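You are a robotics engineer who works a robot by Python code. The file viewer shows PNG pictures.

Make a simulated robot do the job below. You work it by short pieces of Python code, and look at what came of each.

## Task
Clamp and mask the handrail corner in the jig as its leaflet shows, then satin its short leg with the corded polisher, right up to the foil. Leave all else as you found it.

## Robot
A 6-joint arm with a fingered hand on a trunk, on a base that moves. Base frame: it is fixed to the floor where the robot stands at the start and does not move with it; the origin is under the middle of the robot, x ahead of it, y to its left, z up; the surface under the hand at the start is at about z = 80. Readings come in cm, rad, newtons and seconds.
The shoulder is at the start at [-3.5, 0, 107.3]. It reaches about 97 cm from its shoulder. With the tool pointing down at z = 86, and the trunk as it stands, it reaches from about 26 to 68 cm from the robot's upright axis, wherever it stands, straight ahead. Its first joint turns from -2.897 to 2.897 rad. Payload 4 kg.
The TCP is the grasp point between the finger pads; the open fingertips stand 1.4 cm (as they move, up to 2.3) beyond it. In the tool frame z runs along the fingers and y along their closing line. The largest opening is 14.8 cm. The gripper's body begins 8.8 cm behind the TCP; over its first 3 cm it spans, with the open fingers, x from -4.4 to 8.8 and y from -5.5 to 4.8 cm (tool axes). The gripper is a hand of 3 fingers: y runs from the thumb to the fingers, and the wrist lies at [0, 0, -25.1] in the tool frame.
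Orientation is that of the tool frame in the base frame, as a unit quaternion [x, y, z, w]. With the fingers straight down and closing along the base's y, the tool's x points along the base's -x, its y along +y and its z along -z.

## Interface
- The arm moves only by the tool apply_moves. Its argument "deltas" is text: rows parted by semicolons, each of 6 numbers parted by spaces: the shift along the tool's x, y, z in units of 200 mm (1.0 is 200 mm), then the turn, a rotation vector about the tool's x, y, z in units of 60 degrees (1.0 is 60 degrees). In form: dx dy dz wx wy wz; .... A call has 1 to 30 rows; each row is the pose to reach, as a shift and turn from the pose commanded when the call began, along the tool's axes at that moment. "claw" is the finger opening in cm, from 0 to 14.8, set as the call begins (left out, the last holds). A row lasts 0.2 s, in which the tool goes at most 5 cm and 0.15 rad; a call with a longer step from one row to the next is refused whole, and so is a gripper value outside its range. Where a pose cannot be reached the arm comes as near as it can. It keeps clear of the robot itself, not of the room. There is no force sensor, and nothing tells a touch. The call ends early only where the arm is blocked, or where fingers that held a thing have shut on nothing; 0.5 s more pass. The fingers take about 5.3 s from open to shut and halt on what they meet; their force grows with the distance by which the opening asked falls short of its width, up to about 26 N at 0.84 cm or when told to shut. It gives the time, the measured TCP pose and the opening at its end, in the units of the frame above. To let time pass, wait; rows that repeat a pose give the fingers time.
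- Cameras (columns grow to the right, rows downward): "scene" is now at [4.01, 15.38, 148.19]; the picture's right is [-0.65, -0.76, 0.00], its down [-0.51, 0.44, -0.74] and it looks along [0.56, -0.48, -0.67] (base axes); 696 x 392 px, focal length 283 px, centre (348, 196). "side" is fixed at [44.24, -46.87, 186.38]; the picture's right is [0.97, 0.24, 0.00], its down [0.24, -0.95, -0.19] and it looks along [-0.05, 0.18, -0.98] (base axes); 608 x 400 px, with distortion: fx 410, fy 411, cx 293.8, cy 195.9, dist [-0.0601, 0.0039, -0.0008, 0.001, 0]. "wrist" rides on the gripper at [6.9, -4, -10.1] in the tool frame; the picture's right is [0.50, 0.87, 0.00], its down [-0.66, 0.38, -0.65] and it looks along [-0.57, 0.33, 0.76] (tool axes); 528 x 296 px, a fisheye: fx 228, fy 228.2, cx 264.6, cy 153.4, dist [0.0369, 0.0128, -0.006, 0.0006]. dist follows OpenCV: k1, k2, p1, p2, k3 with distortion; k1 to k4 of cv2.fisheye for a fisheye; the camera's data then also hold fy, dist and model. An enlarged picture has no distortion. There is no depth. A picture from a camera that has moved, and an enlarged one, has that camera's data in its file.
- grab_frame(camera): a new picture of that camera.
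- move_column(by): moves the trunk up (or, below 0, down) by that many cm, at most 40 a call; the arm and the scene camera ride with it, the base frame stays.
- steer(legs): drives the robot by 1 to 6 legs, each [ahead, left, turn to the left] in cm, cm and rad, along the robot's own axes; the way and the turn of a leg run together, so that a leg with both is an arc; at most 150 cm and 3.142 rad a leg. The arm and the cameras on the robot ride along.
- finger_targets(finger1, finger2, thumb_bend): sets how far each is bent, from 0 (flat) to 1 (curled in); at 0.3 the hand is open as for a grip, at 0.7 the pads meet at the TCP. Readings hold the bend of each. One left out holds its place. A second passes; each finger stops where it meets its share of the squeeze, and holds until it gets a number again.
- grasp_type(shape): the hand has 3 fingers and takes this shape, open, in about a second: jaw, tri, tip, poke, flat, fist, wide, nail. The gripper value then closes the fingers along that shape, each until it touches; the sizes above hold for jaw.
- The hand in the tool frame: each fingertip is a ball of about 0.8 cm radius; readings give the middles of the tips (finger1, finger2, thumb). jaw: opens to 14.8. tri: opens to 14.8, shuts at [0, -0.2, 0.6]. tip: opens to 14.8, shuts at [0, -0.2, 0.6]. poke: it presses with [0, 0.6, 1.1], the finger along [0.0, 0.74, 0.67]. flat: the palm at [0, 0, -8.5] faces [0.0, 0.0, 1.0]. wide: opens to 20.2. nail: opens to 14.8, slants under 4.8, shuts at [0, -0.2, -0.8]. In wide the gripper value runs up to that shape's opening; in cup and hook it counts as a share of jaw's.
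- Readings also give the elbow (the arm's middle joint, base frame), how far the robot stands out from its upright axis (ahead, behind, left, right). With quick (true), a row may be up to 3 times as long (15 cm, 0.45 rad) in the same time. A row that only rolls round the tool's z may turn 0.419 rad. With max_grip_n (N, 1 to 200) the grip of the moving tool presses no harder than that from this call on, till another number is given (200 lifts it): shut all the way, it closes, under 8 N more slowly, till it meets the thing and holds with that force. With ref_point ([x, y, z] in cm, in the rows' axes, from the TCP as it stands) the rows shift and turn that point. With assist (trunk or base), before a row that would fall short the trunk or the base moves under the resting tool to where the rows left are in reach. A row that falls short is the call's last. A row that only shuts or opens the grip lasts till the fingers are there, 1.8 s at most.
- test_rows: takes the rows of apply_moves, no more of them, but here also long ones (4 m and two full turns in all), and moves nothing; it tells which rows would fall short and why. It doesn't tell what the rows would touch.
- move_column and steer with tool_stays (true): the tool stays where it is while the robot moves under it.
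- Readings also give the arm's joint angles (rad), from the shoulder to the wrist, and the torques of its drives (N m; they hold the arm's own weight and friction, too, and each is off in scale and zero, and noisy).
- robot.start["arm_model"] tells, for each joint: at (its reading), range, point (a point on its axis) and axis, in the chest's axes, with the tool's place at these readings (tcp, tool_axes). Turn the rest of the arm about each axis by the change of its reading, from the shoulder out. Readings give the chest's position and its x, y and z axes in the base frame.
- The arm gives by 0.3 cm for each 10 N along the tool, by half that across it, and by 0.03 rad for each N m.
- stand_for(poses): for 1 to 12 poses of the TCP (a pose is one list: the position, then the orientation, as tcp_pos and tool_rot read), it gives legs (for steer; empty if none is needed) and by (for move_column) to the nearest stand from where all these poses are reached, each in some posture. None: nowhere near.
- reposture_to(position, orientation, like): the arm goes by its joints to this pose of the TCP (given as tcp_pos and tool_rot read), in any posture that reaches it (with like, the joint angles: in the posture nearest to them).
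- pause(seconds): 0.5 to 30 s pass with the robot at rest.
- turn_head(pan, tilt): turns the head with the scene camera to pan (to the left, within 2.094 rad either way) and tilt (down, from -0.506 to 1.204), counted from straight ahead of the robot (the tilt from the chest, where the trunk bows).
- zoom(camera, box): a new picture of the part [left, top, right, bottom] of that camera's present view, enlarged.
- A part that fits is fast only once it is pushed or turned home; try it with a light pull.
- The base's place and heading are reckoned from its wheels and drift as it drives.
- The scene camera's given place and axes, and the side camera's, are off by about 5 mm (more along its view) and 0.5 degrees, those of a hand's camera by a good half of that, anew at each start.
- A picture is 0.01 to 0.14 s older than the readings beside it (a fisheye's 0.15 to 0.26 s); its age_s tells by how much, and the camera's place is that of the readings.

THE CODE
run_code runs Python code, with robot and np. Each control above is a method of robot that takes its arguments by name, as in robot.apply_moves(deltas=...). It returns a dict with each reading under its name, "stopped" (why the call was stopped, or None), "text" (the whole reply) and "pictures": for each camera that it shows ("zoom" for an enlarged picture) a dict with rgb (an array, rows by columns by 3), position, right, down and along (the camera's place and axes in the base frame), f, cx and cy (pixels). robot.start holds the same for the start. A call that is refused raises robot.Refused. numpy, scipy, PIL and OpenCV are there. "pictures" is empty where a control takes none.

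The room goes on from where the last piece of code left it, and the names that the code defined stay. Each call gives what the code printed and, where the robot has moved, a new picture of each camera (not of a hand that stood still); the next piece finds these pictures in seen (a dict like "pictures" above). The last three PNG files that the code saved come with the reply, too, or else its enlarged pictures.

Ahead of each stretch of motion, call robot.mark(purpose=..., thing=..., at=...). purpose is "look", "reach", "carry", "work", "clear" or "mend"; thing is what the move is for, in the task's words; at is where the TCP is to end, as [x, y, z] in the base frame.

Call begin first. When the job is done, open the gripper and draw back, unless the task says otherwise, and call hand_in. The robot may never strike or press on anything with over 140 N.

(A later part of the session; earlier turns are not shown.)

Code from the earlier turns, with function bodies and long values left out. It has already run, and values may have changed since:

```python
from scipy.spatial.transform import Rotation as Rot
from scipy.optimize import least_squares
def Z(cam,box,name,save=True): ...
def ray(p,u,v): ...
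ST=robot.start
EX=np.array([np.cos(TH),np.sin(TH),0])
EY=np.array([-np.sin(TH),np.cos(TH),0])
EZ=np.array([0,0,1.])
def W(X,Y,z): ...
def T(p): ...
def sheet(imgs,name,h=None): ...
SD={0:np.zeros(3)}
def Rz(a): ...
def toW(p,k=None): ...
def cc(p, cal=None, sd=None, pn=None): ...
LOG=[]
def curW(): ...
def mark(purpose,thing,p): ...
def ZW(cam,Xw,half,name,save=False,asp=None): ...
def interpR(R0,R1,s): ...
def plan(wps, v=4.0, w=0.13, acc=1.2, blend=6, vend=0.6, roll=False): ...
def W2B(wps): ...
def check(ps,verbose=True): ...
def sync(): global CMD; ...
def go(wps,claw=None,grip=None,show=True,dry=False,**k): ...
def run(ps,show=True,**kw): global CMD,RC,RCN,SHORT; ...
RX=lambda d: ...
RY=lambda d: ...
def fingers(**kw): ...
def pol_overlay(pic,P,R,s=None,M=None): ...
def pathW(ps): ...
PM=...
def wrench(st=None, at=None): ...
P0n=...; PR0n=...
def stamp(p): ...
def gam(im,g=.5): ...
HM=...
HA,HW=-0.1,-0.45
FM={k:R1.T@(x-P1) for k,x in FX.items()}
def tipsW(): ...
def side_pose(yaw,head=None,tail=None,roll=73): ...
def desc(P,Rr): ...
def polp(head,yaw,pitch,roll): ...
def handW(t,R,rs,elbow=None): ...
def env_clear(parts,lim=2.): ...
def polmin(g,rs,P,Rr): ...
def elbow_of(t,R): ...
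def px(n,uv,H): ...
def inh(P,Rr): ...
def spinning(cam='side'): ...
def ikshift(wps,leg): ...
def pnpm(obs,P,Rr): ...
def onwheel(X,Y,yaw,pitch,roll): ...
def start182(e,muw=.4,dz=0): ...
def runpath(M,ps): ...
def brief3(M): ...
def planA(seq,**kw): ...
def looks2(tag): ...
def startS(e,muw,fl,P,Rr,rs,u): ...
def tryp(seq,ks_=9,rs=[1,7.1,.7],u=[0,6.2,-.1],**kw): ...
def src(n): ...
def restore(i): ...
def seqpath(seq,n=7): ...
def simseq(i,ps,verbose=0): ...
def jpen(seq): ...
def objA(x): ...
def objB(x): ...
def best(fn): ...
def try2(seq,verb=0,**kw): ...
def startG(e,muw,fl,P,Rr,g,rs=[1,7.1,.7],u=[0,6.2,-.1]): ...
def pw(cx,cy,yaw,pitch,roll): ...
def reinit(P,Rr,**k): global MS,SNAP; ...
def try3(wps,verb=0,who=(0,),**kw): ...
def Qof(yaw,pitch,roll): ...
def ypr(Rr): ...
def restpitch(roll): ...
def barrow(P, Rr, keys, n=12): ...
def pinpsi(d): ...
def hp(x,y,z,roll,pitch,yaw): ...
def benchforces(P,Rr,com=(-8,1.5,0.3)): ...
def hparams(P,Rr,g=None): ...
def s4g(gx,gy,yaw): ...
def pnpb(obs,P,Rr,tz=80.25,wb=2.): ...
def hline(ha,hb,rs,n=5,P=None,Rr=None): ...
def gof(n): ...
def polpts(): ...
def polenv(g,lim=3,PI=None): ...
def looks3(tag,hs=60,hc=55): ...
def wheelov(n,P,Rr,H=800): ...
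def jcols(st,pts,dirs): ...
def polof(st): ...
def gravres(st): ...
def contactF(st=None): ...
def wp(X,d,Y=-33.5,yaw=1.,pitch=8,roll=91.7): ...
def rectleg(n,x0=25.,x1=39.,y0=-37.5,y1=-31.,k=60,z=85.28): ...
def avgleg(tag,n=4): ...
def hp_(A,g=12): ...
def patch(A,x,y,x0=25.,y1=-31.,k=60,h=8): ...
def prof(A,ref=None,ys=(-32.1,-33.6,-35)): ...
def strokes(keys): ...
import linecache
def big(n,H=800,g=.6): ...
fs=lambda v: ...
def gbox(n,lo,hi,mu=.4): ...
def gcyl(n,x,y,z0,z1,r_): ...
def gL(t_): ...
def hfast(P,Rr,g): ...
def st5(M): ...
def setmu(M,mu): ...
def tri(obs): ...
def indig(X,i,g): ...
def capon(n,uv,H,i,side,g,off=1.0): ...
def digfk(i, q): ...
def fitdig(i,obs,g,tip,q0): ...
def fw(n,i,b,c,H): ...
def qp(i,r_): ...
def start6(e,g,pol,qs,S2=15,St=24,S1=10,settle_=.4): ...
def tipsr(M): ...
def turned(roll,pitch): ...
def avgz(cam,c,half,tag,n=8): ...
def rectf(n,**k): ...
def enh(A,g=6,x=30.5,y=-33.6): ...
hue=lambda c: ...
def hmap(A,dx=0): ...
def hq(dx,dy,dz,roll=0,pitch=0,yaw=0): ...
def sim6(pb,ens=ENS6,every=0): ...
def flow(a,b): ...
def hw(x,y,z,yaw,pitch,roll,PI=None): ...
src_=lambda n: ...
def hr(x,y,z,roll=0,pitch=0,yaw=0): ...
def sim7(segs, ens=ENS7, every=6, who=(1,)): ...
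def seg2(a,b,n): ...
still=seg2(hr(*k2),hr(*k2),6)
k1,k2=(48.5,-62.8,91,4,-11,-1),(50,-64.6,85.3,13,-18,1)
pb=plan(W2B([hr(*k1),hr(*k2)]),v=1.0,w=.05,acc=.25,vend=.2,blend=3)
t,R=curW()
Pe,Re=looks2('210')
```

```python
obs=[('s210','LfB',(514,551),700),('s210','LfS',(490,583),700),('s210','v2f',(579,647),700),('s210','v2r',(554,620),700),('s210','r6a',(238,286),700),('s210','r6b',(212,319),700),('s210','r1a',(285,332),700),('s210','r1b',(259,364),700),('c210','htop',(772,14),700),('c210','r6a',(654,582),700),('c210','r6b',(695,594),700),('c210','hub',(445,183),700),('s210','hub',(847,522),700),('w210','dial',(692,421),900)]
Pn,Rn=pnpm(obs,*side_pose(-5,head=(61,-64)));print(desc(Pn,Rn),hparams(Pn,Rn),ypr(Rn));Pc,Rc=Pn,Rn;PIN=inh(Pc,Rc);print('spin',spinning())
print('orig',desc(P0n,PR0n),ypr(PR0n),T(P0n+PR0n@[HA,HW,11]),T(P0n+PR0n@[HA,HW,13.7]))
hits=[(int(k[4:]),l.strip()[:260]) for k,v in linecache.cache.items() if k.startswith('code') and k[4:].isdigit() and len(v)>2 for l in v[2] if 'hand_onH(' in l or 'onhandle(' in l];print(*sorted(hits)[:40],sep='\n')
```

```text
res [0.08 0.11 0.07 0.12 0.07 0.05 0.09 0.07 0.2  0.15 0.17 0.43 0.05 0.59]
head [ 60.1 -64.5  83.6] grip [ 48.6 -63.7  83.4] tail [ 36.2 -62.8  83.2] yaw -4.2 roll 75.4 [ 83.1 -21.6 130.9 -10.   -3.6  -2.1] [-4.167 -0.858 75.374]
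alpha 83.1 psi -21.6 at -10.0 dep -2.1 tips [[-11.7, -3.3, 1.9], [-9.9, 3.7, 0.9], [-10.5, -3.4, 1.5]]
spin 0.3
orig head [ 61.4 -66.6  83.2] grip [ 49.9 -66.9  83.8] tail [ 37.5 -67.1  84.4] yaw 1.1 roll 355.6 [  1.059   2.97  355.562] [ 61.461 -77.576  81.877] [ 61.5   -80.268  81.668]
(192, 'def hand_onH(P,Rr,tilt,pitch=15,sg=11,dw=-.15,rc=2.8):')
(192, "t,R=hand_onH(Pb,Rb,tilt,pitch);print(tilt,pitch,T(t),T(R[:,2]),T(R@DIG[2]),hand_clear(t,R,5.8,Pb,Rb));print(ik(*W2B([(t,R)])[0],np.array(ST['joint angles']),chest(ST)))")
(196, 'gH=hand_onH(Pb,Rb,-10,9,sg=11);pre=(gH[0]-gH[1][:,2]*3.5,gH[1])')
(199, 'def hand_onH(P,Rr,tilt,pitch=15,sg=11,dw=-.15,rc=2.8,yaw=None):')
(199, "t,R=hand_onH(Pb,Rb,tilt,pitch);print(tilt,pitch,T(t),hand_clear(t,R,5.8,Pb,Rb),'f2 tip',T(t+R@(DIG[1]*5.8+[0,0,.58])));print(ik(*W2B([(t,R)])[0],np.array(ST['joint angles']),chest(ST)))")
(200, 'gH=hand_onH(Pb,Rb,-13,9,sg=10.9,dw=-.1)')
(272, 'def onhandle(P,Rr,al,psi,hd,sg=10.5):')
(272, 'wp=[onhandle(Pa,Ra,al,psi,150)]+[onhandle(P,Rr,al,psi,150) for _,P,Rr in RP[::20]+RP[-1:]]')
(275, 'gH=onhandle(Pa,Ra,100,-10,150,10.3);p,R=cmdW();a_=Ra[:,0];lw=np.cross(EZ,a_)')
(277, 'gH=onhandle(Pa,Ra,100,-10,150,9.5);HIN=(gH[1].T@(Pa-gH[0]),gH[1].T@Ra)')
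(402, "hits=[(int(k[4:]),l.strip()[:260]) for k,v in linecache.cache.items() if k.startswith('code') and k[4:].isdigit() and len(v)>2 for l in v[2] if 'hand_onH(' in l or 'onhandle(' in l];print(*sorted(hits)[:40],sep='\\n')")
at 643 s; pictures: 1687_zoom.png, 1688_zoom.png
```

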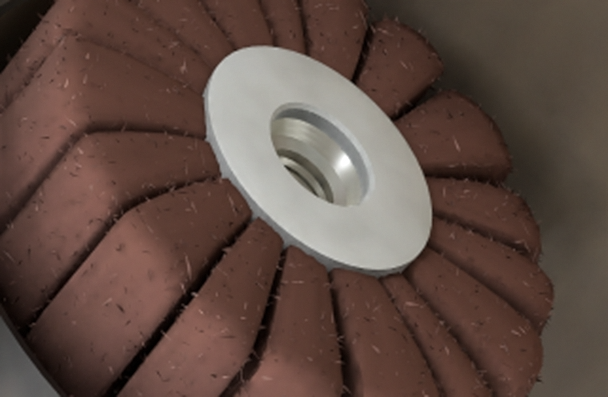

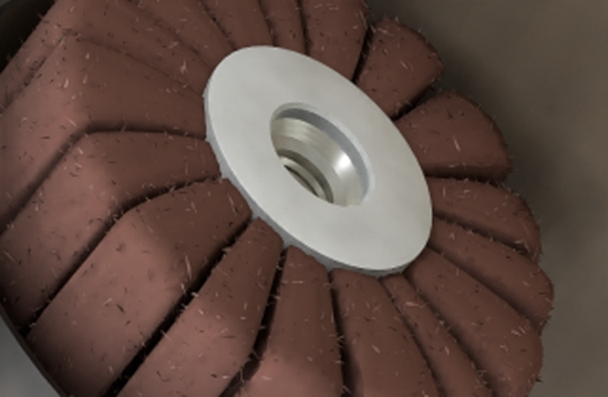

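```python
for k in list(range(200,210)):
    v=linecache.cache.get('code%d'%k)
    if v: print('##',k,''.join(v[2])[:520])
for s in LOG:
    if 349<s['time_s']<385 : 
        R_=Rz(SD[3][2])@Rot.from_quat(s['tool_rot']).as_matrix();print(s['time_s'],s['bend'],T(toW(np.array(s['tcp_pos']),3)).round(1),T(R_[:,2]).round(2))
```

```text
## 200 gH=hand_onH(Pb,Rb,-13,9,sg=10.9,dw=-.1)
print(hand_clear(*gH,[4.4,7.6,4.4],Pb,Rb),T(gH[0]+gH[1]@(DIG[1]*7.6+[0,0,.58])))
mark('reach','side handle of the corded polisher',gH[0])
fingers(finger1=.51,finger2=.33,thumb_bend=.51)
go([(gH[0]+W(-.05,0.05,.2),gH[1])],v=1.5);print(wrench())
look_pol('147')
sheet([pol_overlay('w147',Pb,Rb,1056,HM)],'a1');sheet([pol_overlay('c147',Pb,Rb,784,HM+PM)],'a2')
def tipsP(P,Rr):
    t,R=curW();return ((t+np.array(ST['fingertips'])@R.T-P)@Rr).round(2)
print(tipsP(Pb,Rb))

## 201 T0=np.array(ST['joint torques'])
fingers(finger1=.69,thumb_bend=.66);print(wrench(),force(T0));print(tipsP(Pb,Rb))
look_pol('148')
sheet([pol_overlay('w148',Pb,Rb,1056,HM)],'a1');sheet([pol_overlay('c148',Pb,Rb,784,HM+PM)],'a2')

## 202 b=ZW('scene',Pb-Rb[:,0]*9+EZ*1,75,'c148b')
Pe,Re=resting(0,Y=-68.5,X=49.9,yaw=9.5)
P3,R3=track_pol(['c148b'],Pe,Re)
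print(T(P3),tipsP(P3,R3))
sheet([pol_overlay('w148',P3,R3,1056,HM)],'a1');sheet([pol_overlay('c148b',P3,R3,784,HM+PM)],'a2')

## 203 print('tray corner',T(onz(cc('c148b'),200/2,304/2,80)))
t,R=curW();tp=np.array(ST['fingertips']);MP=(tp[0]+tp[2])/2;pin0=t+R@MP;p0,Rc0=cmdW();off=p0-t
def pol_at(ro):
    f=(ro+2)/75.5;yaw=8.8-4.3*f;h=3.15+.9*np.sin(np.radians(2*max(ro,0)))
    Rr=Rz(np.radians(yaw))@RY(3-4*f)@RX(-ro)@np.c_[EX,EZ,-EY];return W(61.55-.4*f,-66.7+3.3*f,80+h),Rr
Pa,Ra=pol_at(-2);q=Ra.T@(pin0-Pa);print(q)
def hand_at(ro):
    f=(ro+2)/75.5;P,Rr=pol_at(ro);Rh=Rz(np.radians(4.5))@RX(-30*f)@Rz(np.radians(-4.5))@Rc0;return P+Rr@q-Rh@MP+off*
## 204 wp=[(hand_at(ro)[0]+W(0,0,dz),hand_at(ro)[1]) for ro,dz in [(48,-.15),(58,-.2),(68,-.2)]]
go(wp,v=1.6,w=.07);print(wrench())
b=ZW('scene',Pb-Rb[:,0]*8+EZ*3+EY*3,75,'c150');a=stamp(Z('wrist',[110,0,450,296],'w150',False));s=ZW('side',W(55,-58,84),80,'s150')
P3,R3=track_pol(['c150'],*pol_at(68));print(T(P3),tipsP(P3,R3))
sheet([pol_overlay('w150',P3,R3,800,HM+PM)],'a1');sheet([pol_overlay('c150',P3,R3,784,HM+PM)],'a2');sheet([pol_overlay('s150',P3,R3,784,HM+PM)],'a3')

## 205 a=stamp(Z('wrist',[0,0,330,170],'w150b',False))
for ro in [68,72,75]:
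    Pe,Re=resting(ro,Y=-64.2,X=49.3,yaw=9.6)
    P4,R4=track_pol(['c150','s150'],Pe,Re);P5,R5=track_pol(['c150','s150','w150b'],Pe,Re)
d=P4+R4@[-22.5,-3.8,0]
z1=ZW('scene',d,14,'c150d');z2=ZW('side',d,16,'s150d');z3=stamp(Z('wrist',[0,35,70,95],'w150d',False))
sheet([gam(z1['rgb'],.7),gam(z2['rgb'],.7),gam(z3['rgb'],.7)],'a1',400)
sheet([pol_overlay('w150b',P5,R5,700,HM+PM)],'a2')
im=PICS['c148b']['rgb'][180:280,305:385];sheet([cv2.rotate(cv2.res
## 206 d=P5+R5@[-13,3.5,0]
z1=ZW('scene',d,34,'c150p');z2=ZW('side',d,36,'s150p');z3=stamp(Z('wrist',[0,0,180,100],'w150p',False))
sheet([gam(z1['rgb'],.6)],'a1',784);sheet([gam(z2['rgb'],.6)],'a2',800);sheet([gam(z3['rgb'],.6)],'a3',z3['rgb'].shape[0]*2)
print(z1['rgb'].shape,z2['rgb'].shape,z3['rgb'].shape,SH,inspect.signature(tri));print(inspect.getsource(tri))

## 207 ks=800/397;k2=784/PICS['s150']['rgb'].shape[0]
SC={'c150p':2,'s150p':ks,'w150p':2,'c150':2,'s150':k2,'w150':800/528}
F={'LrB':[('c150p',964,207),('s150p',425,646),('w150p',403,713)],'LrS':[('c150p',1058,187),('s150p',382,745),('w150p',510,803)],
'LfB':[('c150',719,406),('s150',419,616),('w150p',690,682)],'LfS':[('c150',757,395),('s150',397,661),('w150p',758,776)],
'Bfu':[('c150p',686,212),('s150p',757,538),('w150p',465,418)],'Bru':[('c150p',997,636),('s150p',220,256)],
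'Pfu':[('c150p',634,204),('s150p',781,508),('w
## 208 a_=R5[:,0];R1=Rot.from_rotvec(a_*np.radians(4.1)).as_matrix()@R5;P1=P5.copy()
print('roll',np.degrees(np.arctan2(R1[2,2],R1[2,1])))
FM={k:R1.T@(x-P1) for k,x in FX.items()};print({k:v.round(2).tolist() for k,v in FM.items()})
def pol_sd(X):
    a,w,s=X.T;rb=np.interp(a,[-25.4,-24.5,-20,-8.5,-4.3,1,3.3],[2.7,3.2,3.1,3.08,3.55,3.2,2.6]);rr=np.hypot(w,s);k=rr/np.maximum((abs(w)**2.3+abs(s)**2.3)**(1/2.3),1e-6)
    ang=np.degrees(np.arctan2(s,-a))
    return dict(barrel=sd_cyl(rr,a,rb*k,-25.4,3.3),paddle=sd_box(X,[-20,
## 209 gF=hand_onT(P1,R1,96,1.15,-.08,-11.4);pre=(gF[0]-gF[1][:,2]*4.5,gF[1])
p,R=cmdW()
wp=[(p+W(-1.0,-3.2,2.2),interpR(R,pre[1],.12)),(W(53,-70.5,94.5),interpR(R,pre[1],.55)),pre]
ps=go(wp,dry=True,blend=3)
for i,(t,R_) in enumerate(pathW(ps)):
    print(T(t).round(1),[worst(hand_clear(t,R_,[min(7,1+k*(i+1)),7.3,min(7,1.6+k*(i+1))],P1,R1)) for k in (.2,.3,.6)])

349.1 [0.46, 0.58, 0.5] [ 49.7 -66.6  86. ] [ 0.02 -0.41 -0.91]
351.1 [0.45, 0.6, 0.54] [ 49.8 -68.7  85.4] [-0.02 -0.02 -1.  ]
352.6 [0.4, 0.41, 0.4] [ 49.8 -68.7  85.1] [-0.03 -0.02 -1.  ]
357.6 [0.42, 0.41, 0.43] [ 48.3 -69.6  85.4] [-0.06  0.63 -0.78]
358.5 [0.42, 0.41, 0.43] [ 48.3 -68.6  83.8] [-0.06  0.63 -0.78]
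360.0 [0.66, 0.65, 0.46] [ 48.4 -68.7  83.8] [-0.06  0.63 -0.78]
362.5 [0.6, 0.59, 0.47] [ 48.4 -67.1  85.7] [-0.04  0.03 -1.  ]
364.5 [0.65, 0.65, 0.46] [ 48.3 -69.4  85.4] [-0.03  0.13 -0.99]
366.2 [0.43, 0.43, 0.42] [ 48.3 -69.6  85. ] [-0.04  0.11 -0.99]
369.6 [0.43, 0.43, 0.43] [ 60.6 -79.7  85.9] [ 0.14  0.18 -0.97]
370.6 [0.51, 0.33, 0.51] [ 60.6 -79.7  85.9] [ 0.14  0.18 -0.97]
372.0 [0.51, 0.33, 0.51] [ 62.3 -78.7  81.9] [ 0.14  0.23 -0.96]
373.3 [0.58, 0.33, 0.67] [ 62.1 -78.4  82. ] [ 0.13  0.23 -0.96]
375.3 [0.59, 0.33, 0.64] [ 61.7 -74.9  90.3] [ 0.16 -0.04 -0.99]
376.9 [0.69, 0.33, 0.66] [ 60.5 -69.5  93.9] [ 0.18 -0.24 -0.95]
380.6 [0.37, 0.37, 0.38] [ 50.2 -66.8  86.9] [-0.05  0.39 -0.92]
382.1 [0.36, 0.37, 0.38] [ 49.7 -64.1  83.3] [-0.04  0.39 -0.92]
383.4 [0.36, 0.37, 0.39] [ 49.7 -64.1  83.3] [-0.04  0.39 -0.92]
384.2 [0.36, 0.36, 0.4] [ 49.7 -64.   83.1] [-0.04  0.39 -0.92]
at 643 s; pictures: none, as the robot has not moved
```

```python
Ps,Rs=Pc.copy(),Rc.copy();ys,ps_,rs_=ypr(Rs);hs=T(Ps)
def pol_b(ro):
    f=(rs_-ro)/(rs_+4.4);h=lambda x:3.15+.9*np.sin(np.radians(2*max(x,0)))
    return W(hs[0]+.2*f,hs[1]-4.0*f,80+h(ro)+(hs[2]-80-h(rs_))*(1-f)),Qof(ys+1.5*f,ps_+(3-ps_)*f,ro)
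def hB(P,Rr,tilt,pitch,sg=10.7,dw=0.1,rc=2.83):
    R=Rz(np.radians(ypr(Rr)[0]))@RX(-tilt)@RY(-pitch)@np.c_[-EX,EY,-EZ];return P+Rr@np.array([HA,HW+dw,sg])-R@np.array([0,rc/2,.58]),R
RO=[rs_,65,55,45,35,25,15,5,-4.4]
for pitch in (14,17,20):
    wpH=[hB(*pol_b(ro),18-28*(rs_-ro)/(rs_+4.4),pitch) for ro in RO];print(pitch,[(e,q[3],q[6]) for e,q in ikshift(wpH,[0,0,0])[1]])
for ro,g_ in zip(RO,wpH): print(round(ro),T(g_[0]).round(1),polmin(g_,[2.83,2.83,6.3],*pol_b(ro)).round(2),env_clear(handW(*g_,[2.83,2.83,6.3],elbow_of(*g_)),2))
print(ST['trunk travel left (down, up)'])
```

```text
14 [(np.float64(0.55), 0.21, -1.45), (np.float64(0.32), 0.21, -1.5), (np.float64(0.21), 0.21, -1.55), (np.float64(0.2), 0.21, -1.6), (np.float64(0.27), 0.21, -1.65), (np.float64(0.41), 0.21, -1.7), (np.float64(0.62), 0.21, -1.74), (np.float64(0.89), 0.21, -1.78), (np.float64(1.18), 0.21, -1.82)]
17 [(np.float64(0.0), 0.47, -1.41), (np.float64(0.0), 0.53, -1.46), (np.float64(0.0), 0.55, -1.53), (np.float64(0.0), 0.56, -1.59), (np.float64(0.0), 0.54, -1.66), (np.float64(0.0), 0.5, -1.72), (np.float64(0.0), 0.44, -1.77), (np.float64(0.0), 0.33, -1.81), (np.float64(0.19), 0.21, -1.83)]
20 [(np.float64(0.0), 0.68, -1.36), (np.float64(0.0), 0.71, -1.43), (np.float64(0.0), 0.73, -1.51), (np.float64(0.0), 0.73, -1.59), (np.float64(0.0), 0.71, -1.67), (np.float64(0.0), 0.69, -1.74), (np.float64(0.0), 0.65, -1.81), (np.float64(0.0), 0.61, -1.87), (np.float64(0.0), 0.54, -1.92)]
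75 [ 59.3 -68.7  94.8] [-0.08 -0.02  3.94  5.61] {}
65 [ 59.3 -71.1  94.3] [-0.08 -0.01  3.69  5.76] {}
55 [ 59.4 -73.2  93.3] [-0.06  0.    3.49  5.89] {}
45 [ 59.4 -75.1  92.1] [-0.05  0.02  3.33  6.07] {}
35 [ 59.4 -76.8  90.5] [-0.04  0.03  3.23  6.23] {}
25 [ 59.4 -78.3  88.6] [-0.03  0.05  3.23  6.43] {}
15 [ 59.4 -79.4  86.5] [-0.01  0.06  3.31  6.27] {}
5 [ 59.4 -80.2  84.3] [-0.    0.07  3.48  5.17] {}
-4 [ 59.4 -80.6  82.3] [0.   0.08 3.61 4.13] {'f1': {'bench': 0.35}, 'th': {'bench': 1.9}}
[-22.5, 9.2]
at 643 s; pictures: none, as the robot has not moved
```

```python
gH=hB(Ps,Rs,18,20);pre=(gH[0]+Rs[:,2]*5.2-gH[1][:,2]*1.0,gH[1])
t,R=curW()
wps=[(t-R[:,2]*5,R),(W(52.5,-69,99.5),interpR(R,pre[1],.62)),pre]
mark('reach','side handle of the polisher',gH[0])
pb=plan(W2B(wps),v=2.6,w=.12,blend=4);assert check(pb)[0]<.3
cl=np.array([polmin(g_,[5,7,5.5] if i<4 else [4.8,5.5,5],Ps,Rs) for i,g_ in enumerate(pathW(pb))]);print(cl.round(1).tolist());assert cl[3:].min()>.5
fingers(finger1=.52,finger2=.31,thumb_bend=.52);sync()
r=go(wps,claw=8.4,v=2.6,w=.12,blend=4)
t,R=curW();PIN=(R.T@(Ps-t),R.T@Rs)
def lookH(tag,P,Rr):
    stamp(Z('wrist',[110,0,450,296],'w'+tag,False));ZW('scene',P+Rr@[-7,0,4],70,'c'+tag);ZW('side',P+Rr@[-9,3,0],85,'s'+tag)
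    sheet([gam(pol_overlay('w'+tag,P,Rr,900,HM+PM),.7)],'a1');sheet([gam(pol_overlay('s'+tag,P,Rr,700,HM+PM),.8)],'a2');sheet([gam(pol_overlay('c'+tag,P,Rr,700,HM+PM),.8)],'a3')
lookH('211',Ps,Rs)
```

```text
rows 13 max err 0.00 qmin [ 0.302  0.548  0.     0.606 -0.312  0.446 -2.742] qmax [ 0.431  0.894  0.     1.561  0.424  1.175 -1.425] qend [ 0.302  0.894  0.     0.606 -0.312  1.175 -1.425]
[[1.4, -0.4, 3.5, 5.8], [1.3, 0.0, 3.9, 6.8], [1.6, 1.1, 4.7, 8.3], [2.4, 2.9, 6.2, 10.3], [3.8, 4.6, 7.2, 10.8], [5.4, 6.2, 6.5, 11.0], [7.2, 4.7, 5.9, 11.3], [9.0, 3.2, 5.8, 11.9], [7.4, 2.3, 5.9, 12.0], [5.4, 2.2, 5.9, 11.6], [3.7, 2.8, 5.9, 11.1], [2.5, 3.5, 6.1, 10.9], [2.1, 3.8, 6.1, 10.7]]
t 644.0 stopped None | TCP(table) [ 49.024 -67.505  83.73 ] head 131.2 z-axis [ 0.366  0.074 -0.928] meas-cmd [ 0.15  -0.158 -0.086] rot err [0.004 0.004 0.001] w 4.86
  tips [[3.45, 2.13, 0.69], [-7.79, 4.71, 0.28], [0.03, -3.18, 0.74]] bend [0.52, 0.21, 0.6]
  q [0.412, 0.705, 0.0, 1.496, 0.386, 0.438, -2.697] tq [2.56, -22.29, -1.67, -5.19, 0.13, -0.28, -0.02] chest [-43.32, -54.27, 107.77] base [-36.53, -54.24, -0.02]
rows 13 max err 0.00 qmin [ 0.301  0.542  0.     0.632 -0.314  0.442 -2.739] qmax [ 0.431  0.879  0.     1.568  0.421  1.163 -1.42 ] qend [ 0.301  0.879  0.     0.632 -0.314  1.163 -1.42 ]
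t 647.0 stopped None | TCP(table) [ 58.862 -69.859 100.82 ] head 86.2 z-axis [ 0.319 -0.315 -0.894] meas-cmd [ 0.023 -0.197  0.107] rot err [ 0.     0.001 -0.006] w 8.47
  tips [[4.38, 2.45, 0.61], [-4.35, 2.54, 0.57], [0.0, -4.99, 0.61]] bend [0.47, 0.47, 0.47]
  q [0.304, 0.885, 0.0, 0.618, -0.312, 1.171, -1.431] tq [2.32, -26.15, -1.31, -6.44, -0.28, -0.23, -0.02] chest [-43.31, -54.28, 107.77] base [-36.53, -54.24, -0.02]
at 647 s; pictures: scene, wrist, side, a1.png, a2.png, a3.png
```

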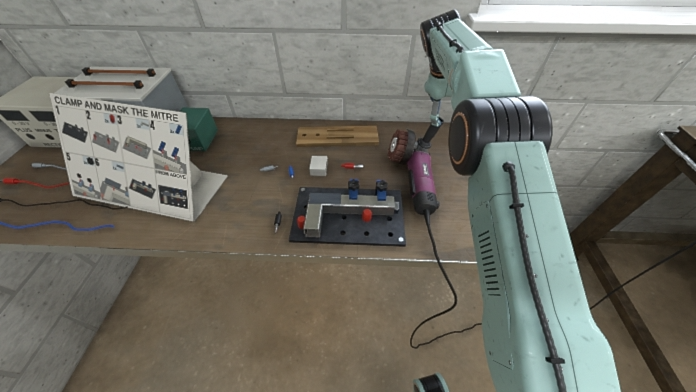

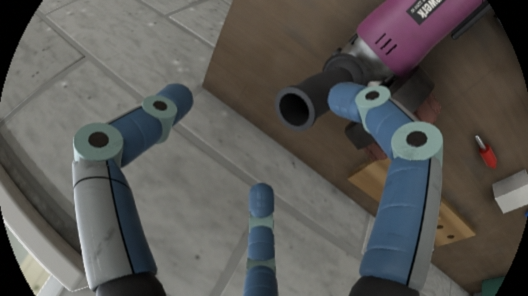

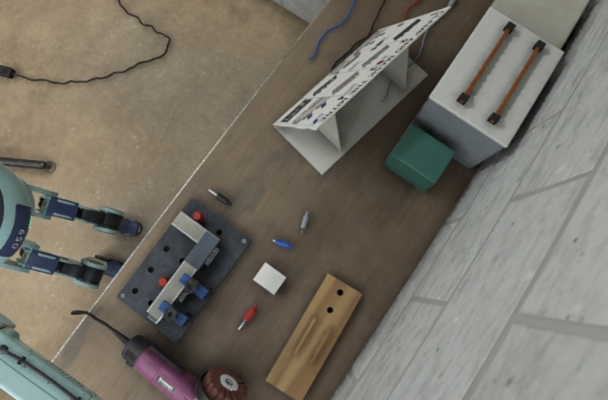

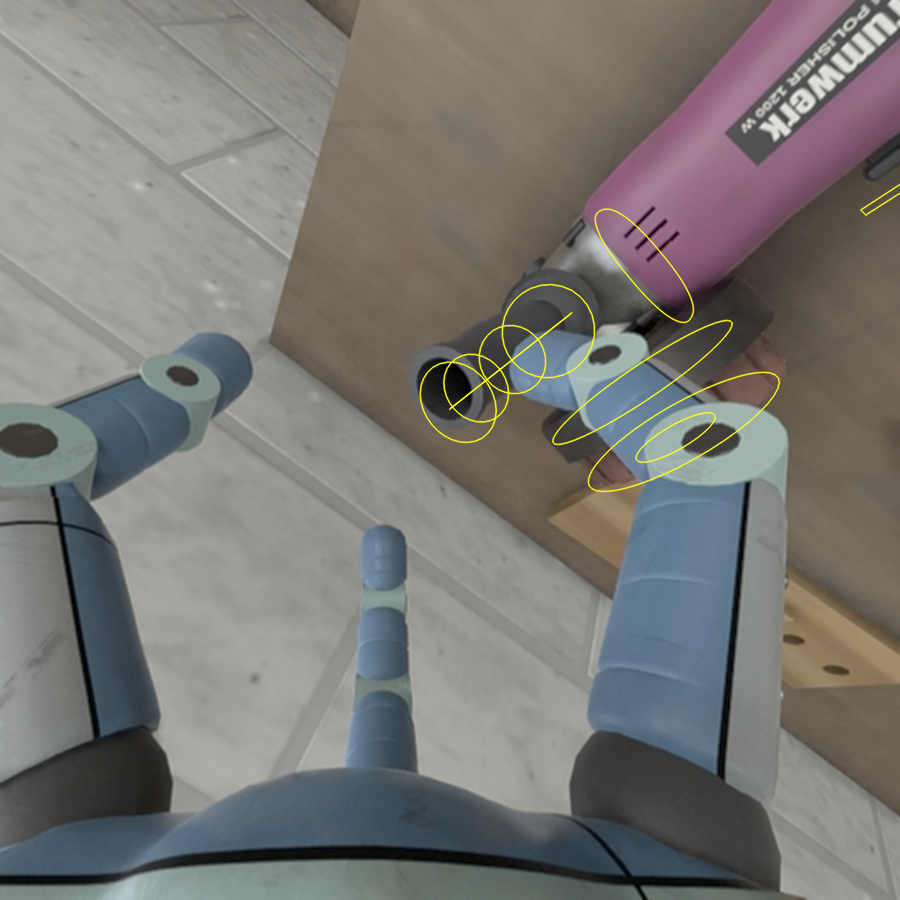

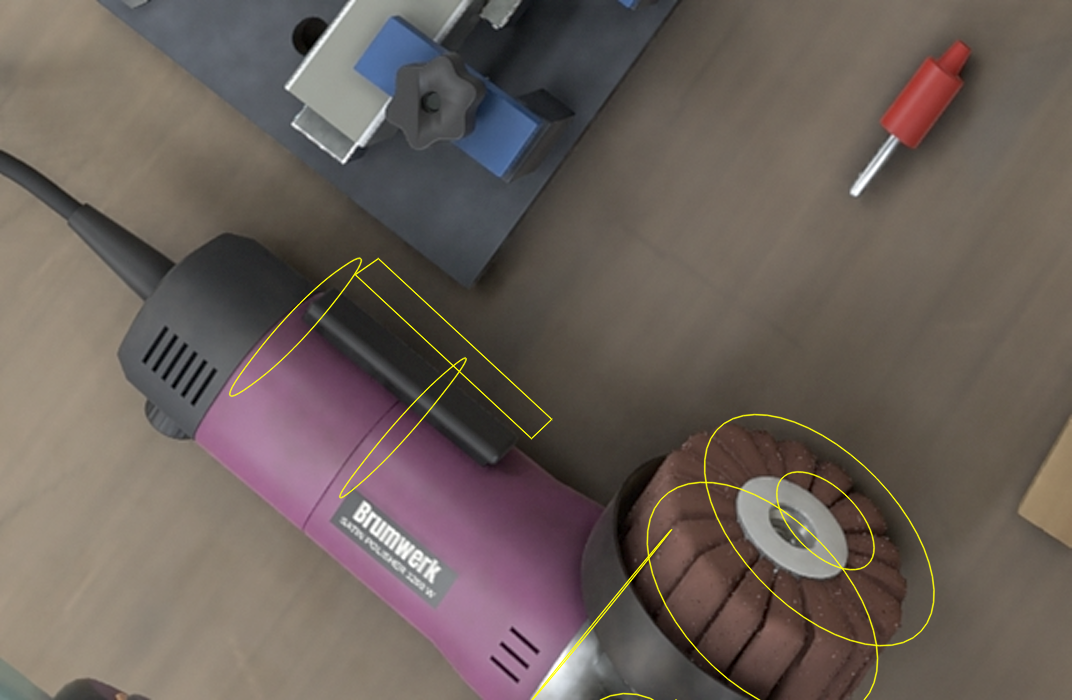

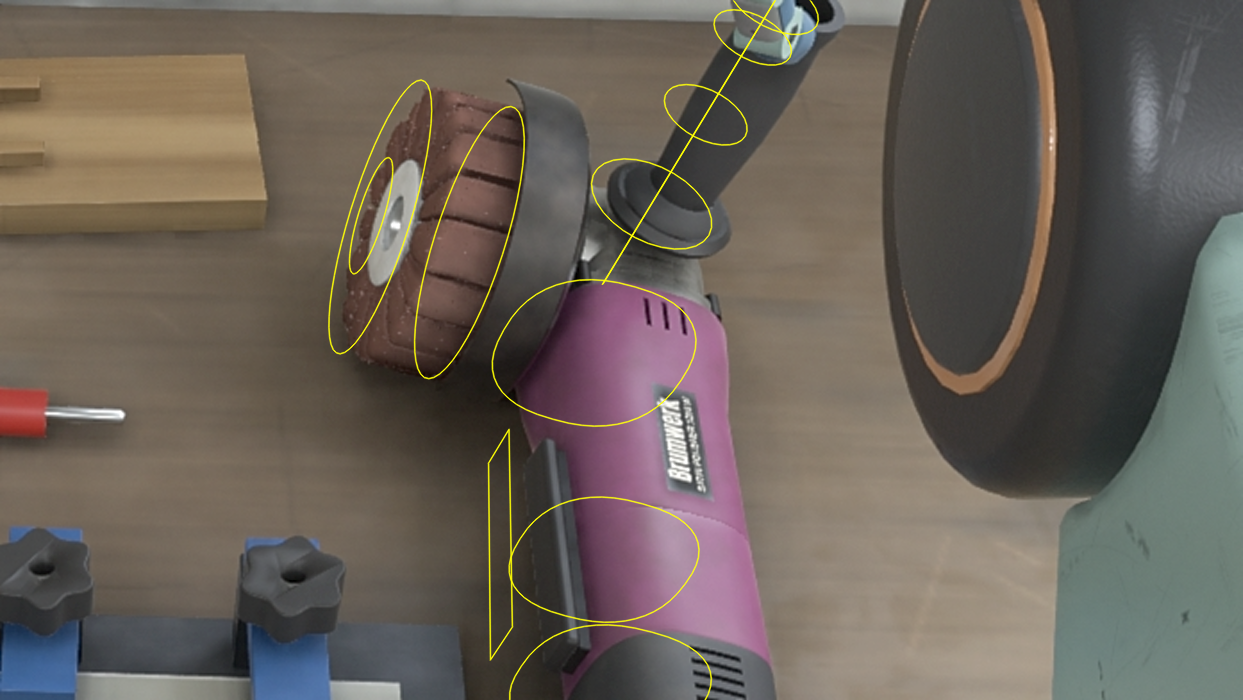

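```python
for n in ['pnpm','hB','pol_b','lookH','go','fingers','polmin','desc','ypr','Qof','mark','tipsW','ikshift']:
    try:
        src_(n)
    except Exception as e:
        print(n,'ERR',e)
print(T(Ps),ypr(Rs))
print(T(P0n),ypr(PR0n))
```

```text
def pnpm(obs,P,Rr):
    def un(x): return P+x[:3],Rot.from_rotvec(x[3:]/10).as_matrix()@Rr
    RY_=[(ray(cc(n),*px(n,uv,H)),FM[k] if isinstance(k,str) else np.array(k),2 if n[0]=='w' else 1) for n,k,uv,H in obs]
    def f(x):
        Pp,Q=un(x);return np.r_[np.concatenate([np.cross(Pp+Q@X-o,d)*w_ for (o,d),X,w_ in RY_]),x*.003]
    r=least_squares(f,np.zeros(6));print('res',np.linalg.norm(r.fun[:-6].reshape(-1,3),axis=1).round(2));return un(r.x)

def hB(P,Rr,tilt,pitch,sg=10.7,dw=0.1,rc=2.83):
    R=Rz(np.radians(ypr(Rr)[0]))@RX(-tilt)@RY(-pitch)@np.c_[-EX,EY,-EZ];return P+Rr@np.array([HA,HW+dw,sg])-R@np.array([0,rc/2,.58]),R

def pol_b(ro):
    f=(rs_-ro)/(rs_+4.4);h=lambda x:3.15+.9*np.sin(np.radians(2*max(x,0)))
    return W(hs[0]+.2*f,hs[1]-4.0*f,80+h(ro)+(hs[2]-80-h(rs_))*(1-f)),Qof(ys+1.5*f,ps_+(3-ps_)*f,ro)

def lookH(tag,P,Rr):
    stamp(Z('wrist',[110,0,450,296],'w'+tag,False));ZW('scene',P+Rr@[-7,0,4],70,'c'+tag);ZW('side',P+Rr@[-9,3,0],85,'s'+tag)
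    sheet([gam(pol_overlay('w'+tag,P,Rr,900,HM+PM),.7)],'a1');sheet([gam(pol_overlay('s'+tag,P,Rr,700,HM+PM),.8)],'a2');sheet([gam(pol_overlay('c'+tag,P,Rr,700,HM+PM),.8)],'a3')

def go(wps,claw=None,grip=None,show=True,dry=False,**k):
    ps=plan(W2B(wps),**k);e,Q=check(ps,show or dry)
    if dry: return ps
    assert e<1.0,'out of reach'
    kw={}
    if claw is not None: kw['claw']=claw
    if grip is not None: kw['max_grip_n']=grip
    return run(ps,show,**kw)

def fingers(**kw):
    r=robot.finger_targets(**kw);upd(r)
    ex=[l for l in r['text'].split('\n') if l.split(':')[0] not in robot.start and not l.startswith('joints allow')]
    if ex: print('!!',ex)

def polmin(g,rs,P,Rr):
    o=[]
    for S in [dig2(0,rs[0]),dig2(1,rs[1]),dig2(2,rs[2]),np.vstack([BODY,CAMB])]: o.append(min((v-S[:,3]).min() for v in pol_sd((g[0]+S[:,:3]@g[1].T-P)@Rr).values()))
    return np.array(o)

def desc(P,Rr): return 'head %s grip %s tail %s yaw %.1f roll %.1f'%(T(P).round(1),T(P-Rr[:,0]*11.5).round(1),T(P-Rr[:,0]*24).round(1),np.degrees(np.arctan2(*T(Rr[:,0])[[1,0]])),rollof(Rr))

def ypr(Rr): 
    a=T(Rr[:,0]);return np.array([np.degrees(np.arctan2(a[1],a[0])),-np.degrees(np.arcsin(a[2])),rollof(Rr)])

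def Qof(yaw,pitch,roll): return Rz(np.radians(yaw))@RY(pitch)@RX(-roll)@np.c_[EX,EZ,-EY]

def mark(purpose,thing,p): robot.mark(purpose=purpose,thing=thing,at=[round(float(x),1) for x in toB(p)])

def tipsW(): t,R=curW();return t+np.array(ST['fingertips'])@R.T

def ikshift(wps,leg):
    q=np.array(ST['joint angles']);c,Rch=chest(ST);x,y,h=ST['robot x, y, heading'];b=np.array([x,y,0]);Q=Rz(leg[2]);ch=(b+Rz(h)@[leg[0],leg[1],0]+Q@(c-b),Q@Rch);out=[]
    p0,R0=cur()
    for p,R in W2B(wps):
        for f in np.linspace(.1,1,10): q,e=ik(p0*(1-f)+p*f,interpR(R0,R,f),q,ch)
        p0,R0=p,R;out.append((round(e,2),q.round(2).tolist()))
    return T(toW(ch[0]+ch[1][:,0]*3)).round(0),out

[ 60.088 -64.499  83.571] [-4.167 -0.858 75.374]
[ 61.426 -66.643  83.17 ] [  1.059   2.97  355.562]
at 647 s; pictures: none, as the robot has not moved
```

```python
obs=[('w211','htop',(448,383),900),('w211','LfB',(757,165),900),('w211','LfS',(725,134),900),('w211','v2f',(636,249),900),('w211','v2r',(666,219),900),
('s211','hub',(793,528),700),('s211','LfB',(458,575),700),('s211','LfS',(434,607),700),('s211','r6a',(168,327),700),('s211','r6b',(143,361),700),('s211','r1a',(217,370),700),('s211','r1b',(192,405),700),
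('c211','hub',(394,222),700),('c211','v2f',(664,301),700),('c211','v2r',(667,329),700)]
Ps2,Rs2=pnpm(obs,Ps,Rs);print(desc(Ps2,Rs2),ypr(Rs2))
lookH('212',Ps2,Rs2)
```

```text
res [0.56 0.24 0.24 0.08 0.09 0.33 0.18 0.07 0.12 0.23 0.14 0.2  0.18 0.1  0.11]
head [ 59.8 -64.9  84.2] grip [ 48.3 -64.9  83.4] tail [ 35.9 -64.9  82.5] yaw 0.1 roll 73.3 [ 0.069 -4.052 73.306]
at 647 s; pictures: a1.png, a2.png, a3.png
```

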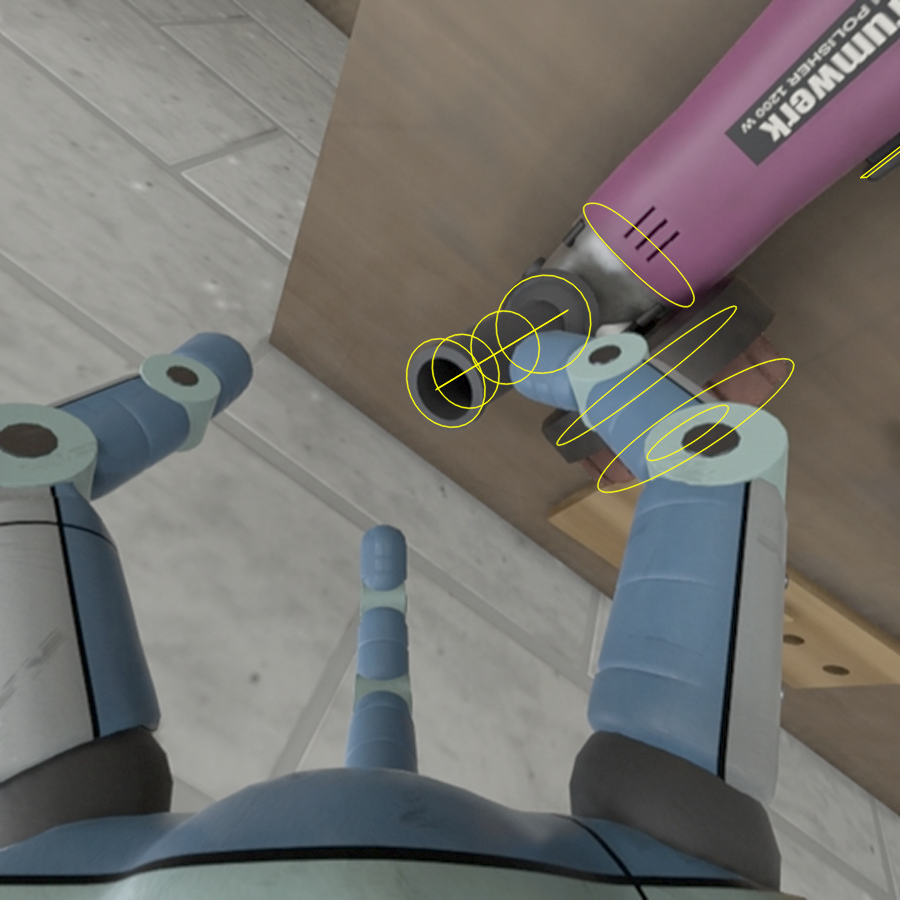

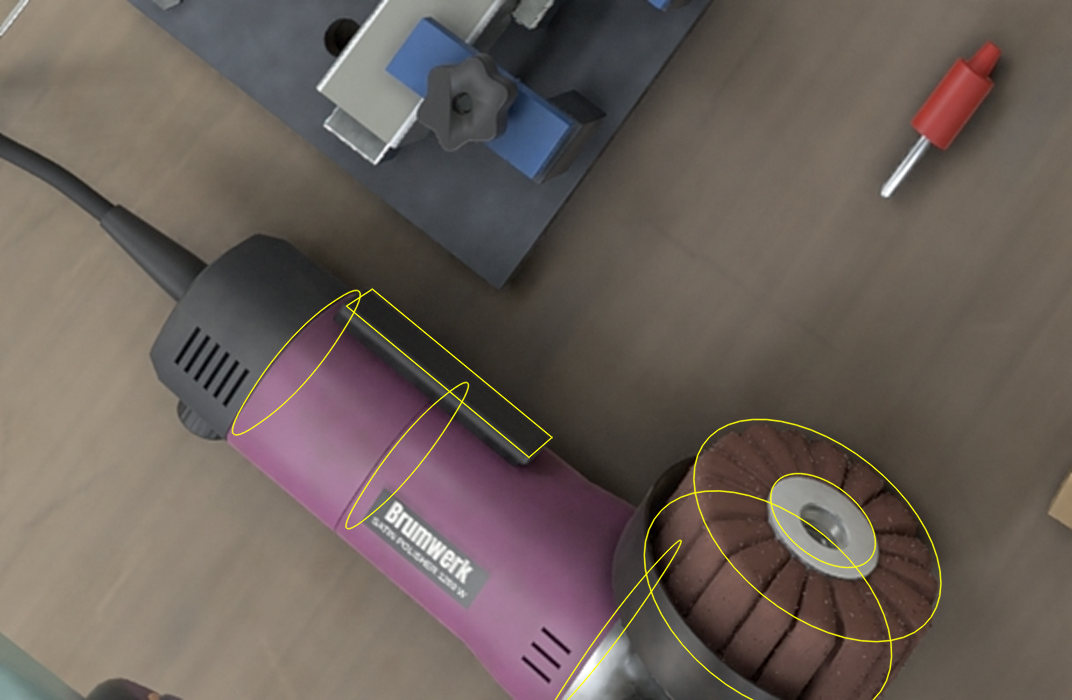

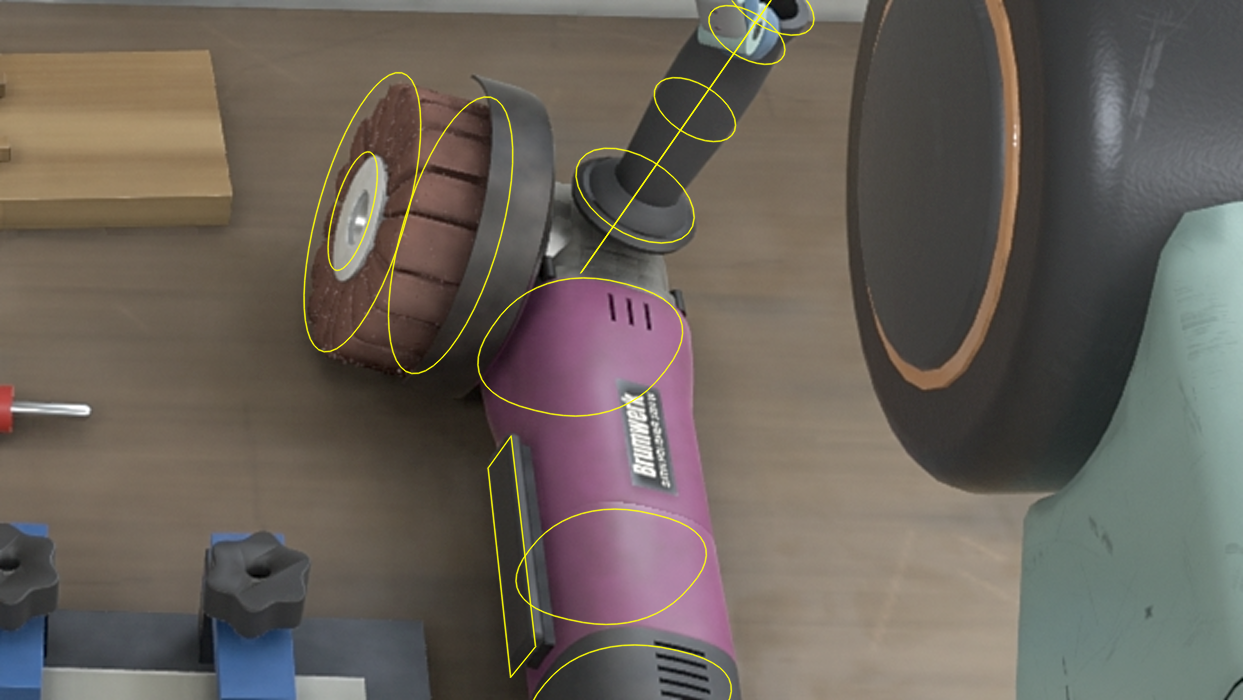

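```python
def fitc(obs,z0=83.6,p0=-1.0):
    RY_=[(ray(cc(n),*px(n,uv,H)),FM[k],2 if n[0]=='w' else 1) for n,k,uv,H in obs]
    un=lambda x:(W(*x[:3]),Qof(*x[3:]))
    def f(x):
        Pp,Q=un(x);return np.r_[np.concatenate([np.cross(Pp+Q@X-o,d)*w_ for (o,d),X,w_ in RY_]),(x[2]-z0)*2,(x[4]-p0)*.5]
    r=least_squares(f,[59.8,-64.9,83.6,0,-1,74]);print('res',np.linalg.norm(r.fun[:-2].reshape(-1,3),axis=1).round(2),r.x.round(2));return un(r.x)
Ps3,Rs3=fitc(obs)
print(FM['htop'],HA,HW)
for P_,R_ in [(Ps,Rs),(Ps2,Rs2),(Ps3,Rs3)]: print(T(P_+R_@FM['htop']).round(2),T(P_+R_@[HA,HW,10.7]).round(2))
o,d=ray(cc('w211'),*px('w211',(448,383),900))
for z in [95.5,96,96.5,97]: print(z,T(o+d*(z-o[2])/d[2]).round(2))
ZW('scene',Ps3+Rs3@[HA,HW,10],35,'c213')
sheet([gam(pol_overlay('c213',Ps3,Rs3,700,HM+PM),.8)],'a1');sheet([gam(pol_overlay('w212',Ps3,Rs3,900,HM+PM),.7)],'a2');sheet([gam(pol_overlay('s212',Ps3,Rs3,700,HM+PM),.8)],'a3')
```

```text
res [0.78 0.13 0.17 0.14 0.07 0.29 0.2  0.14 0.11 0.11 0.16 0.17 0.25 0.27 0.23] [ 59.74 -64.94  83.65  -0.52  -1.3   73.36]
[-0.1  -0.45 13.7 ] -0.1 -0.45
[ 59.51 -68.36  96.71] [ 59.61 -67.61  93.81]
[ 58.8  -69.26  97.12] [ 59.   -68.4   94.25]
[ 59.3  -69.29  96.64] [ 59.38 -68.43  93.77]
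95.5 [ 59.76 -69.07  95.5 ]
96 [ 59.35 -69.12  96.  ]
96.5 [ 58.94 -69.18  96.5 ]
97 [ 58.54 -69.23  97.  ]
at 647 s; pictures: a1.png, a2.png, a3.png
```

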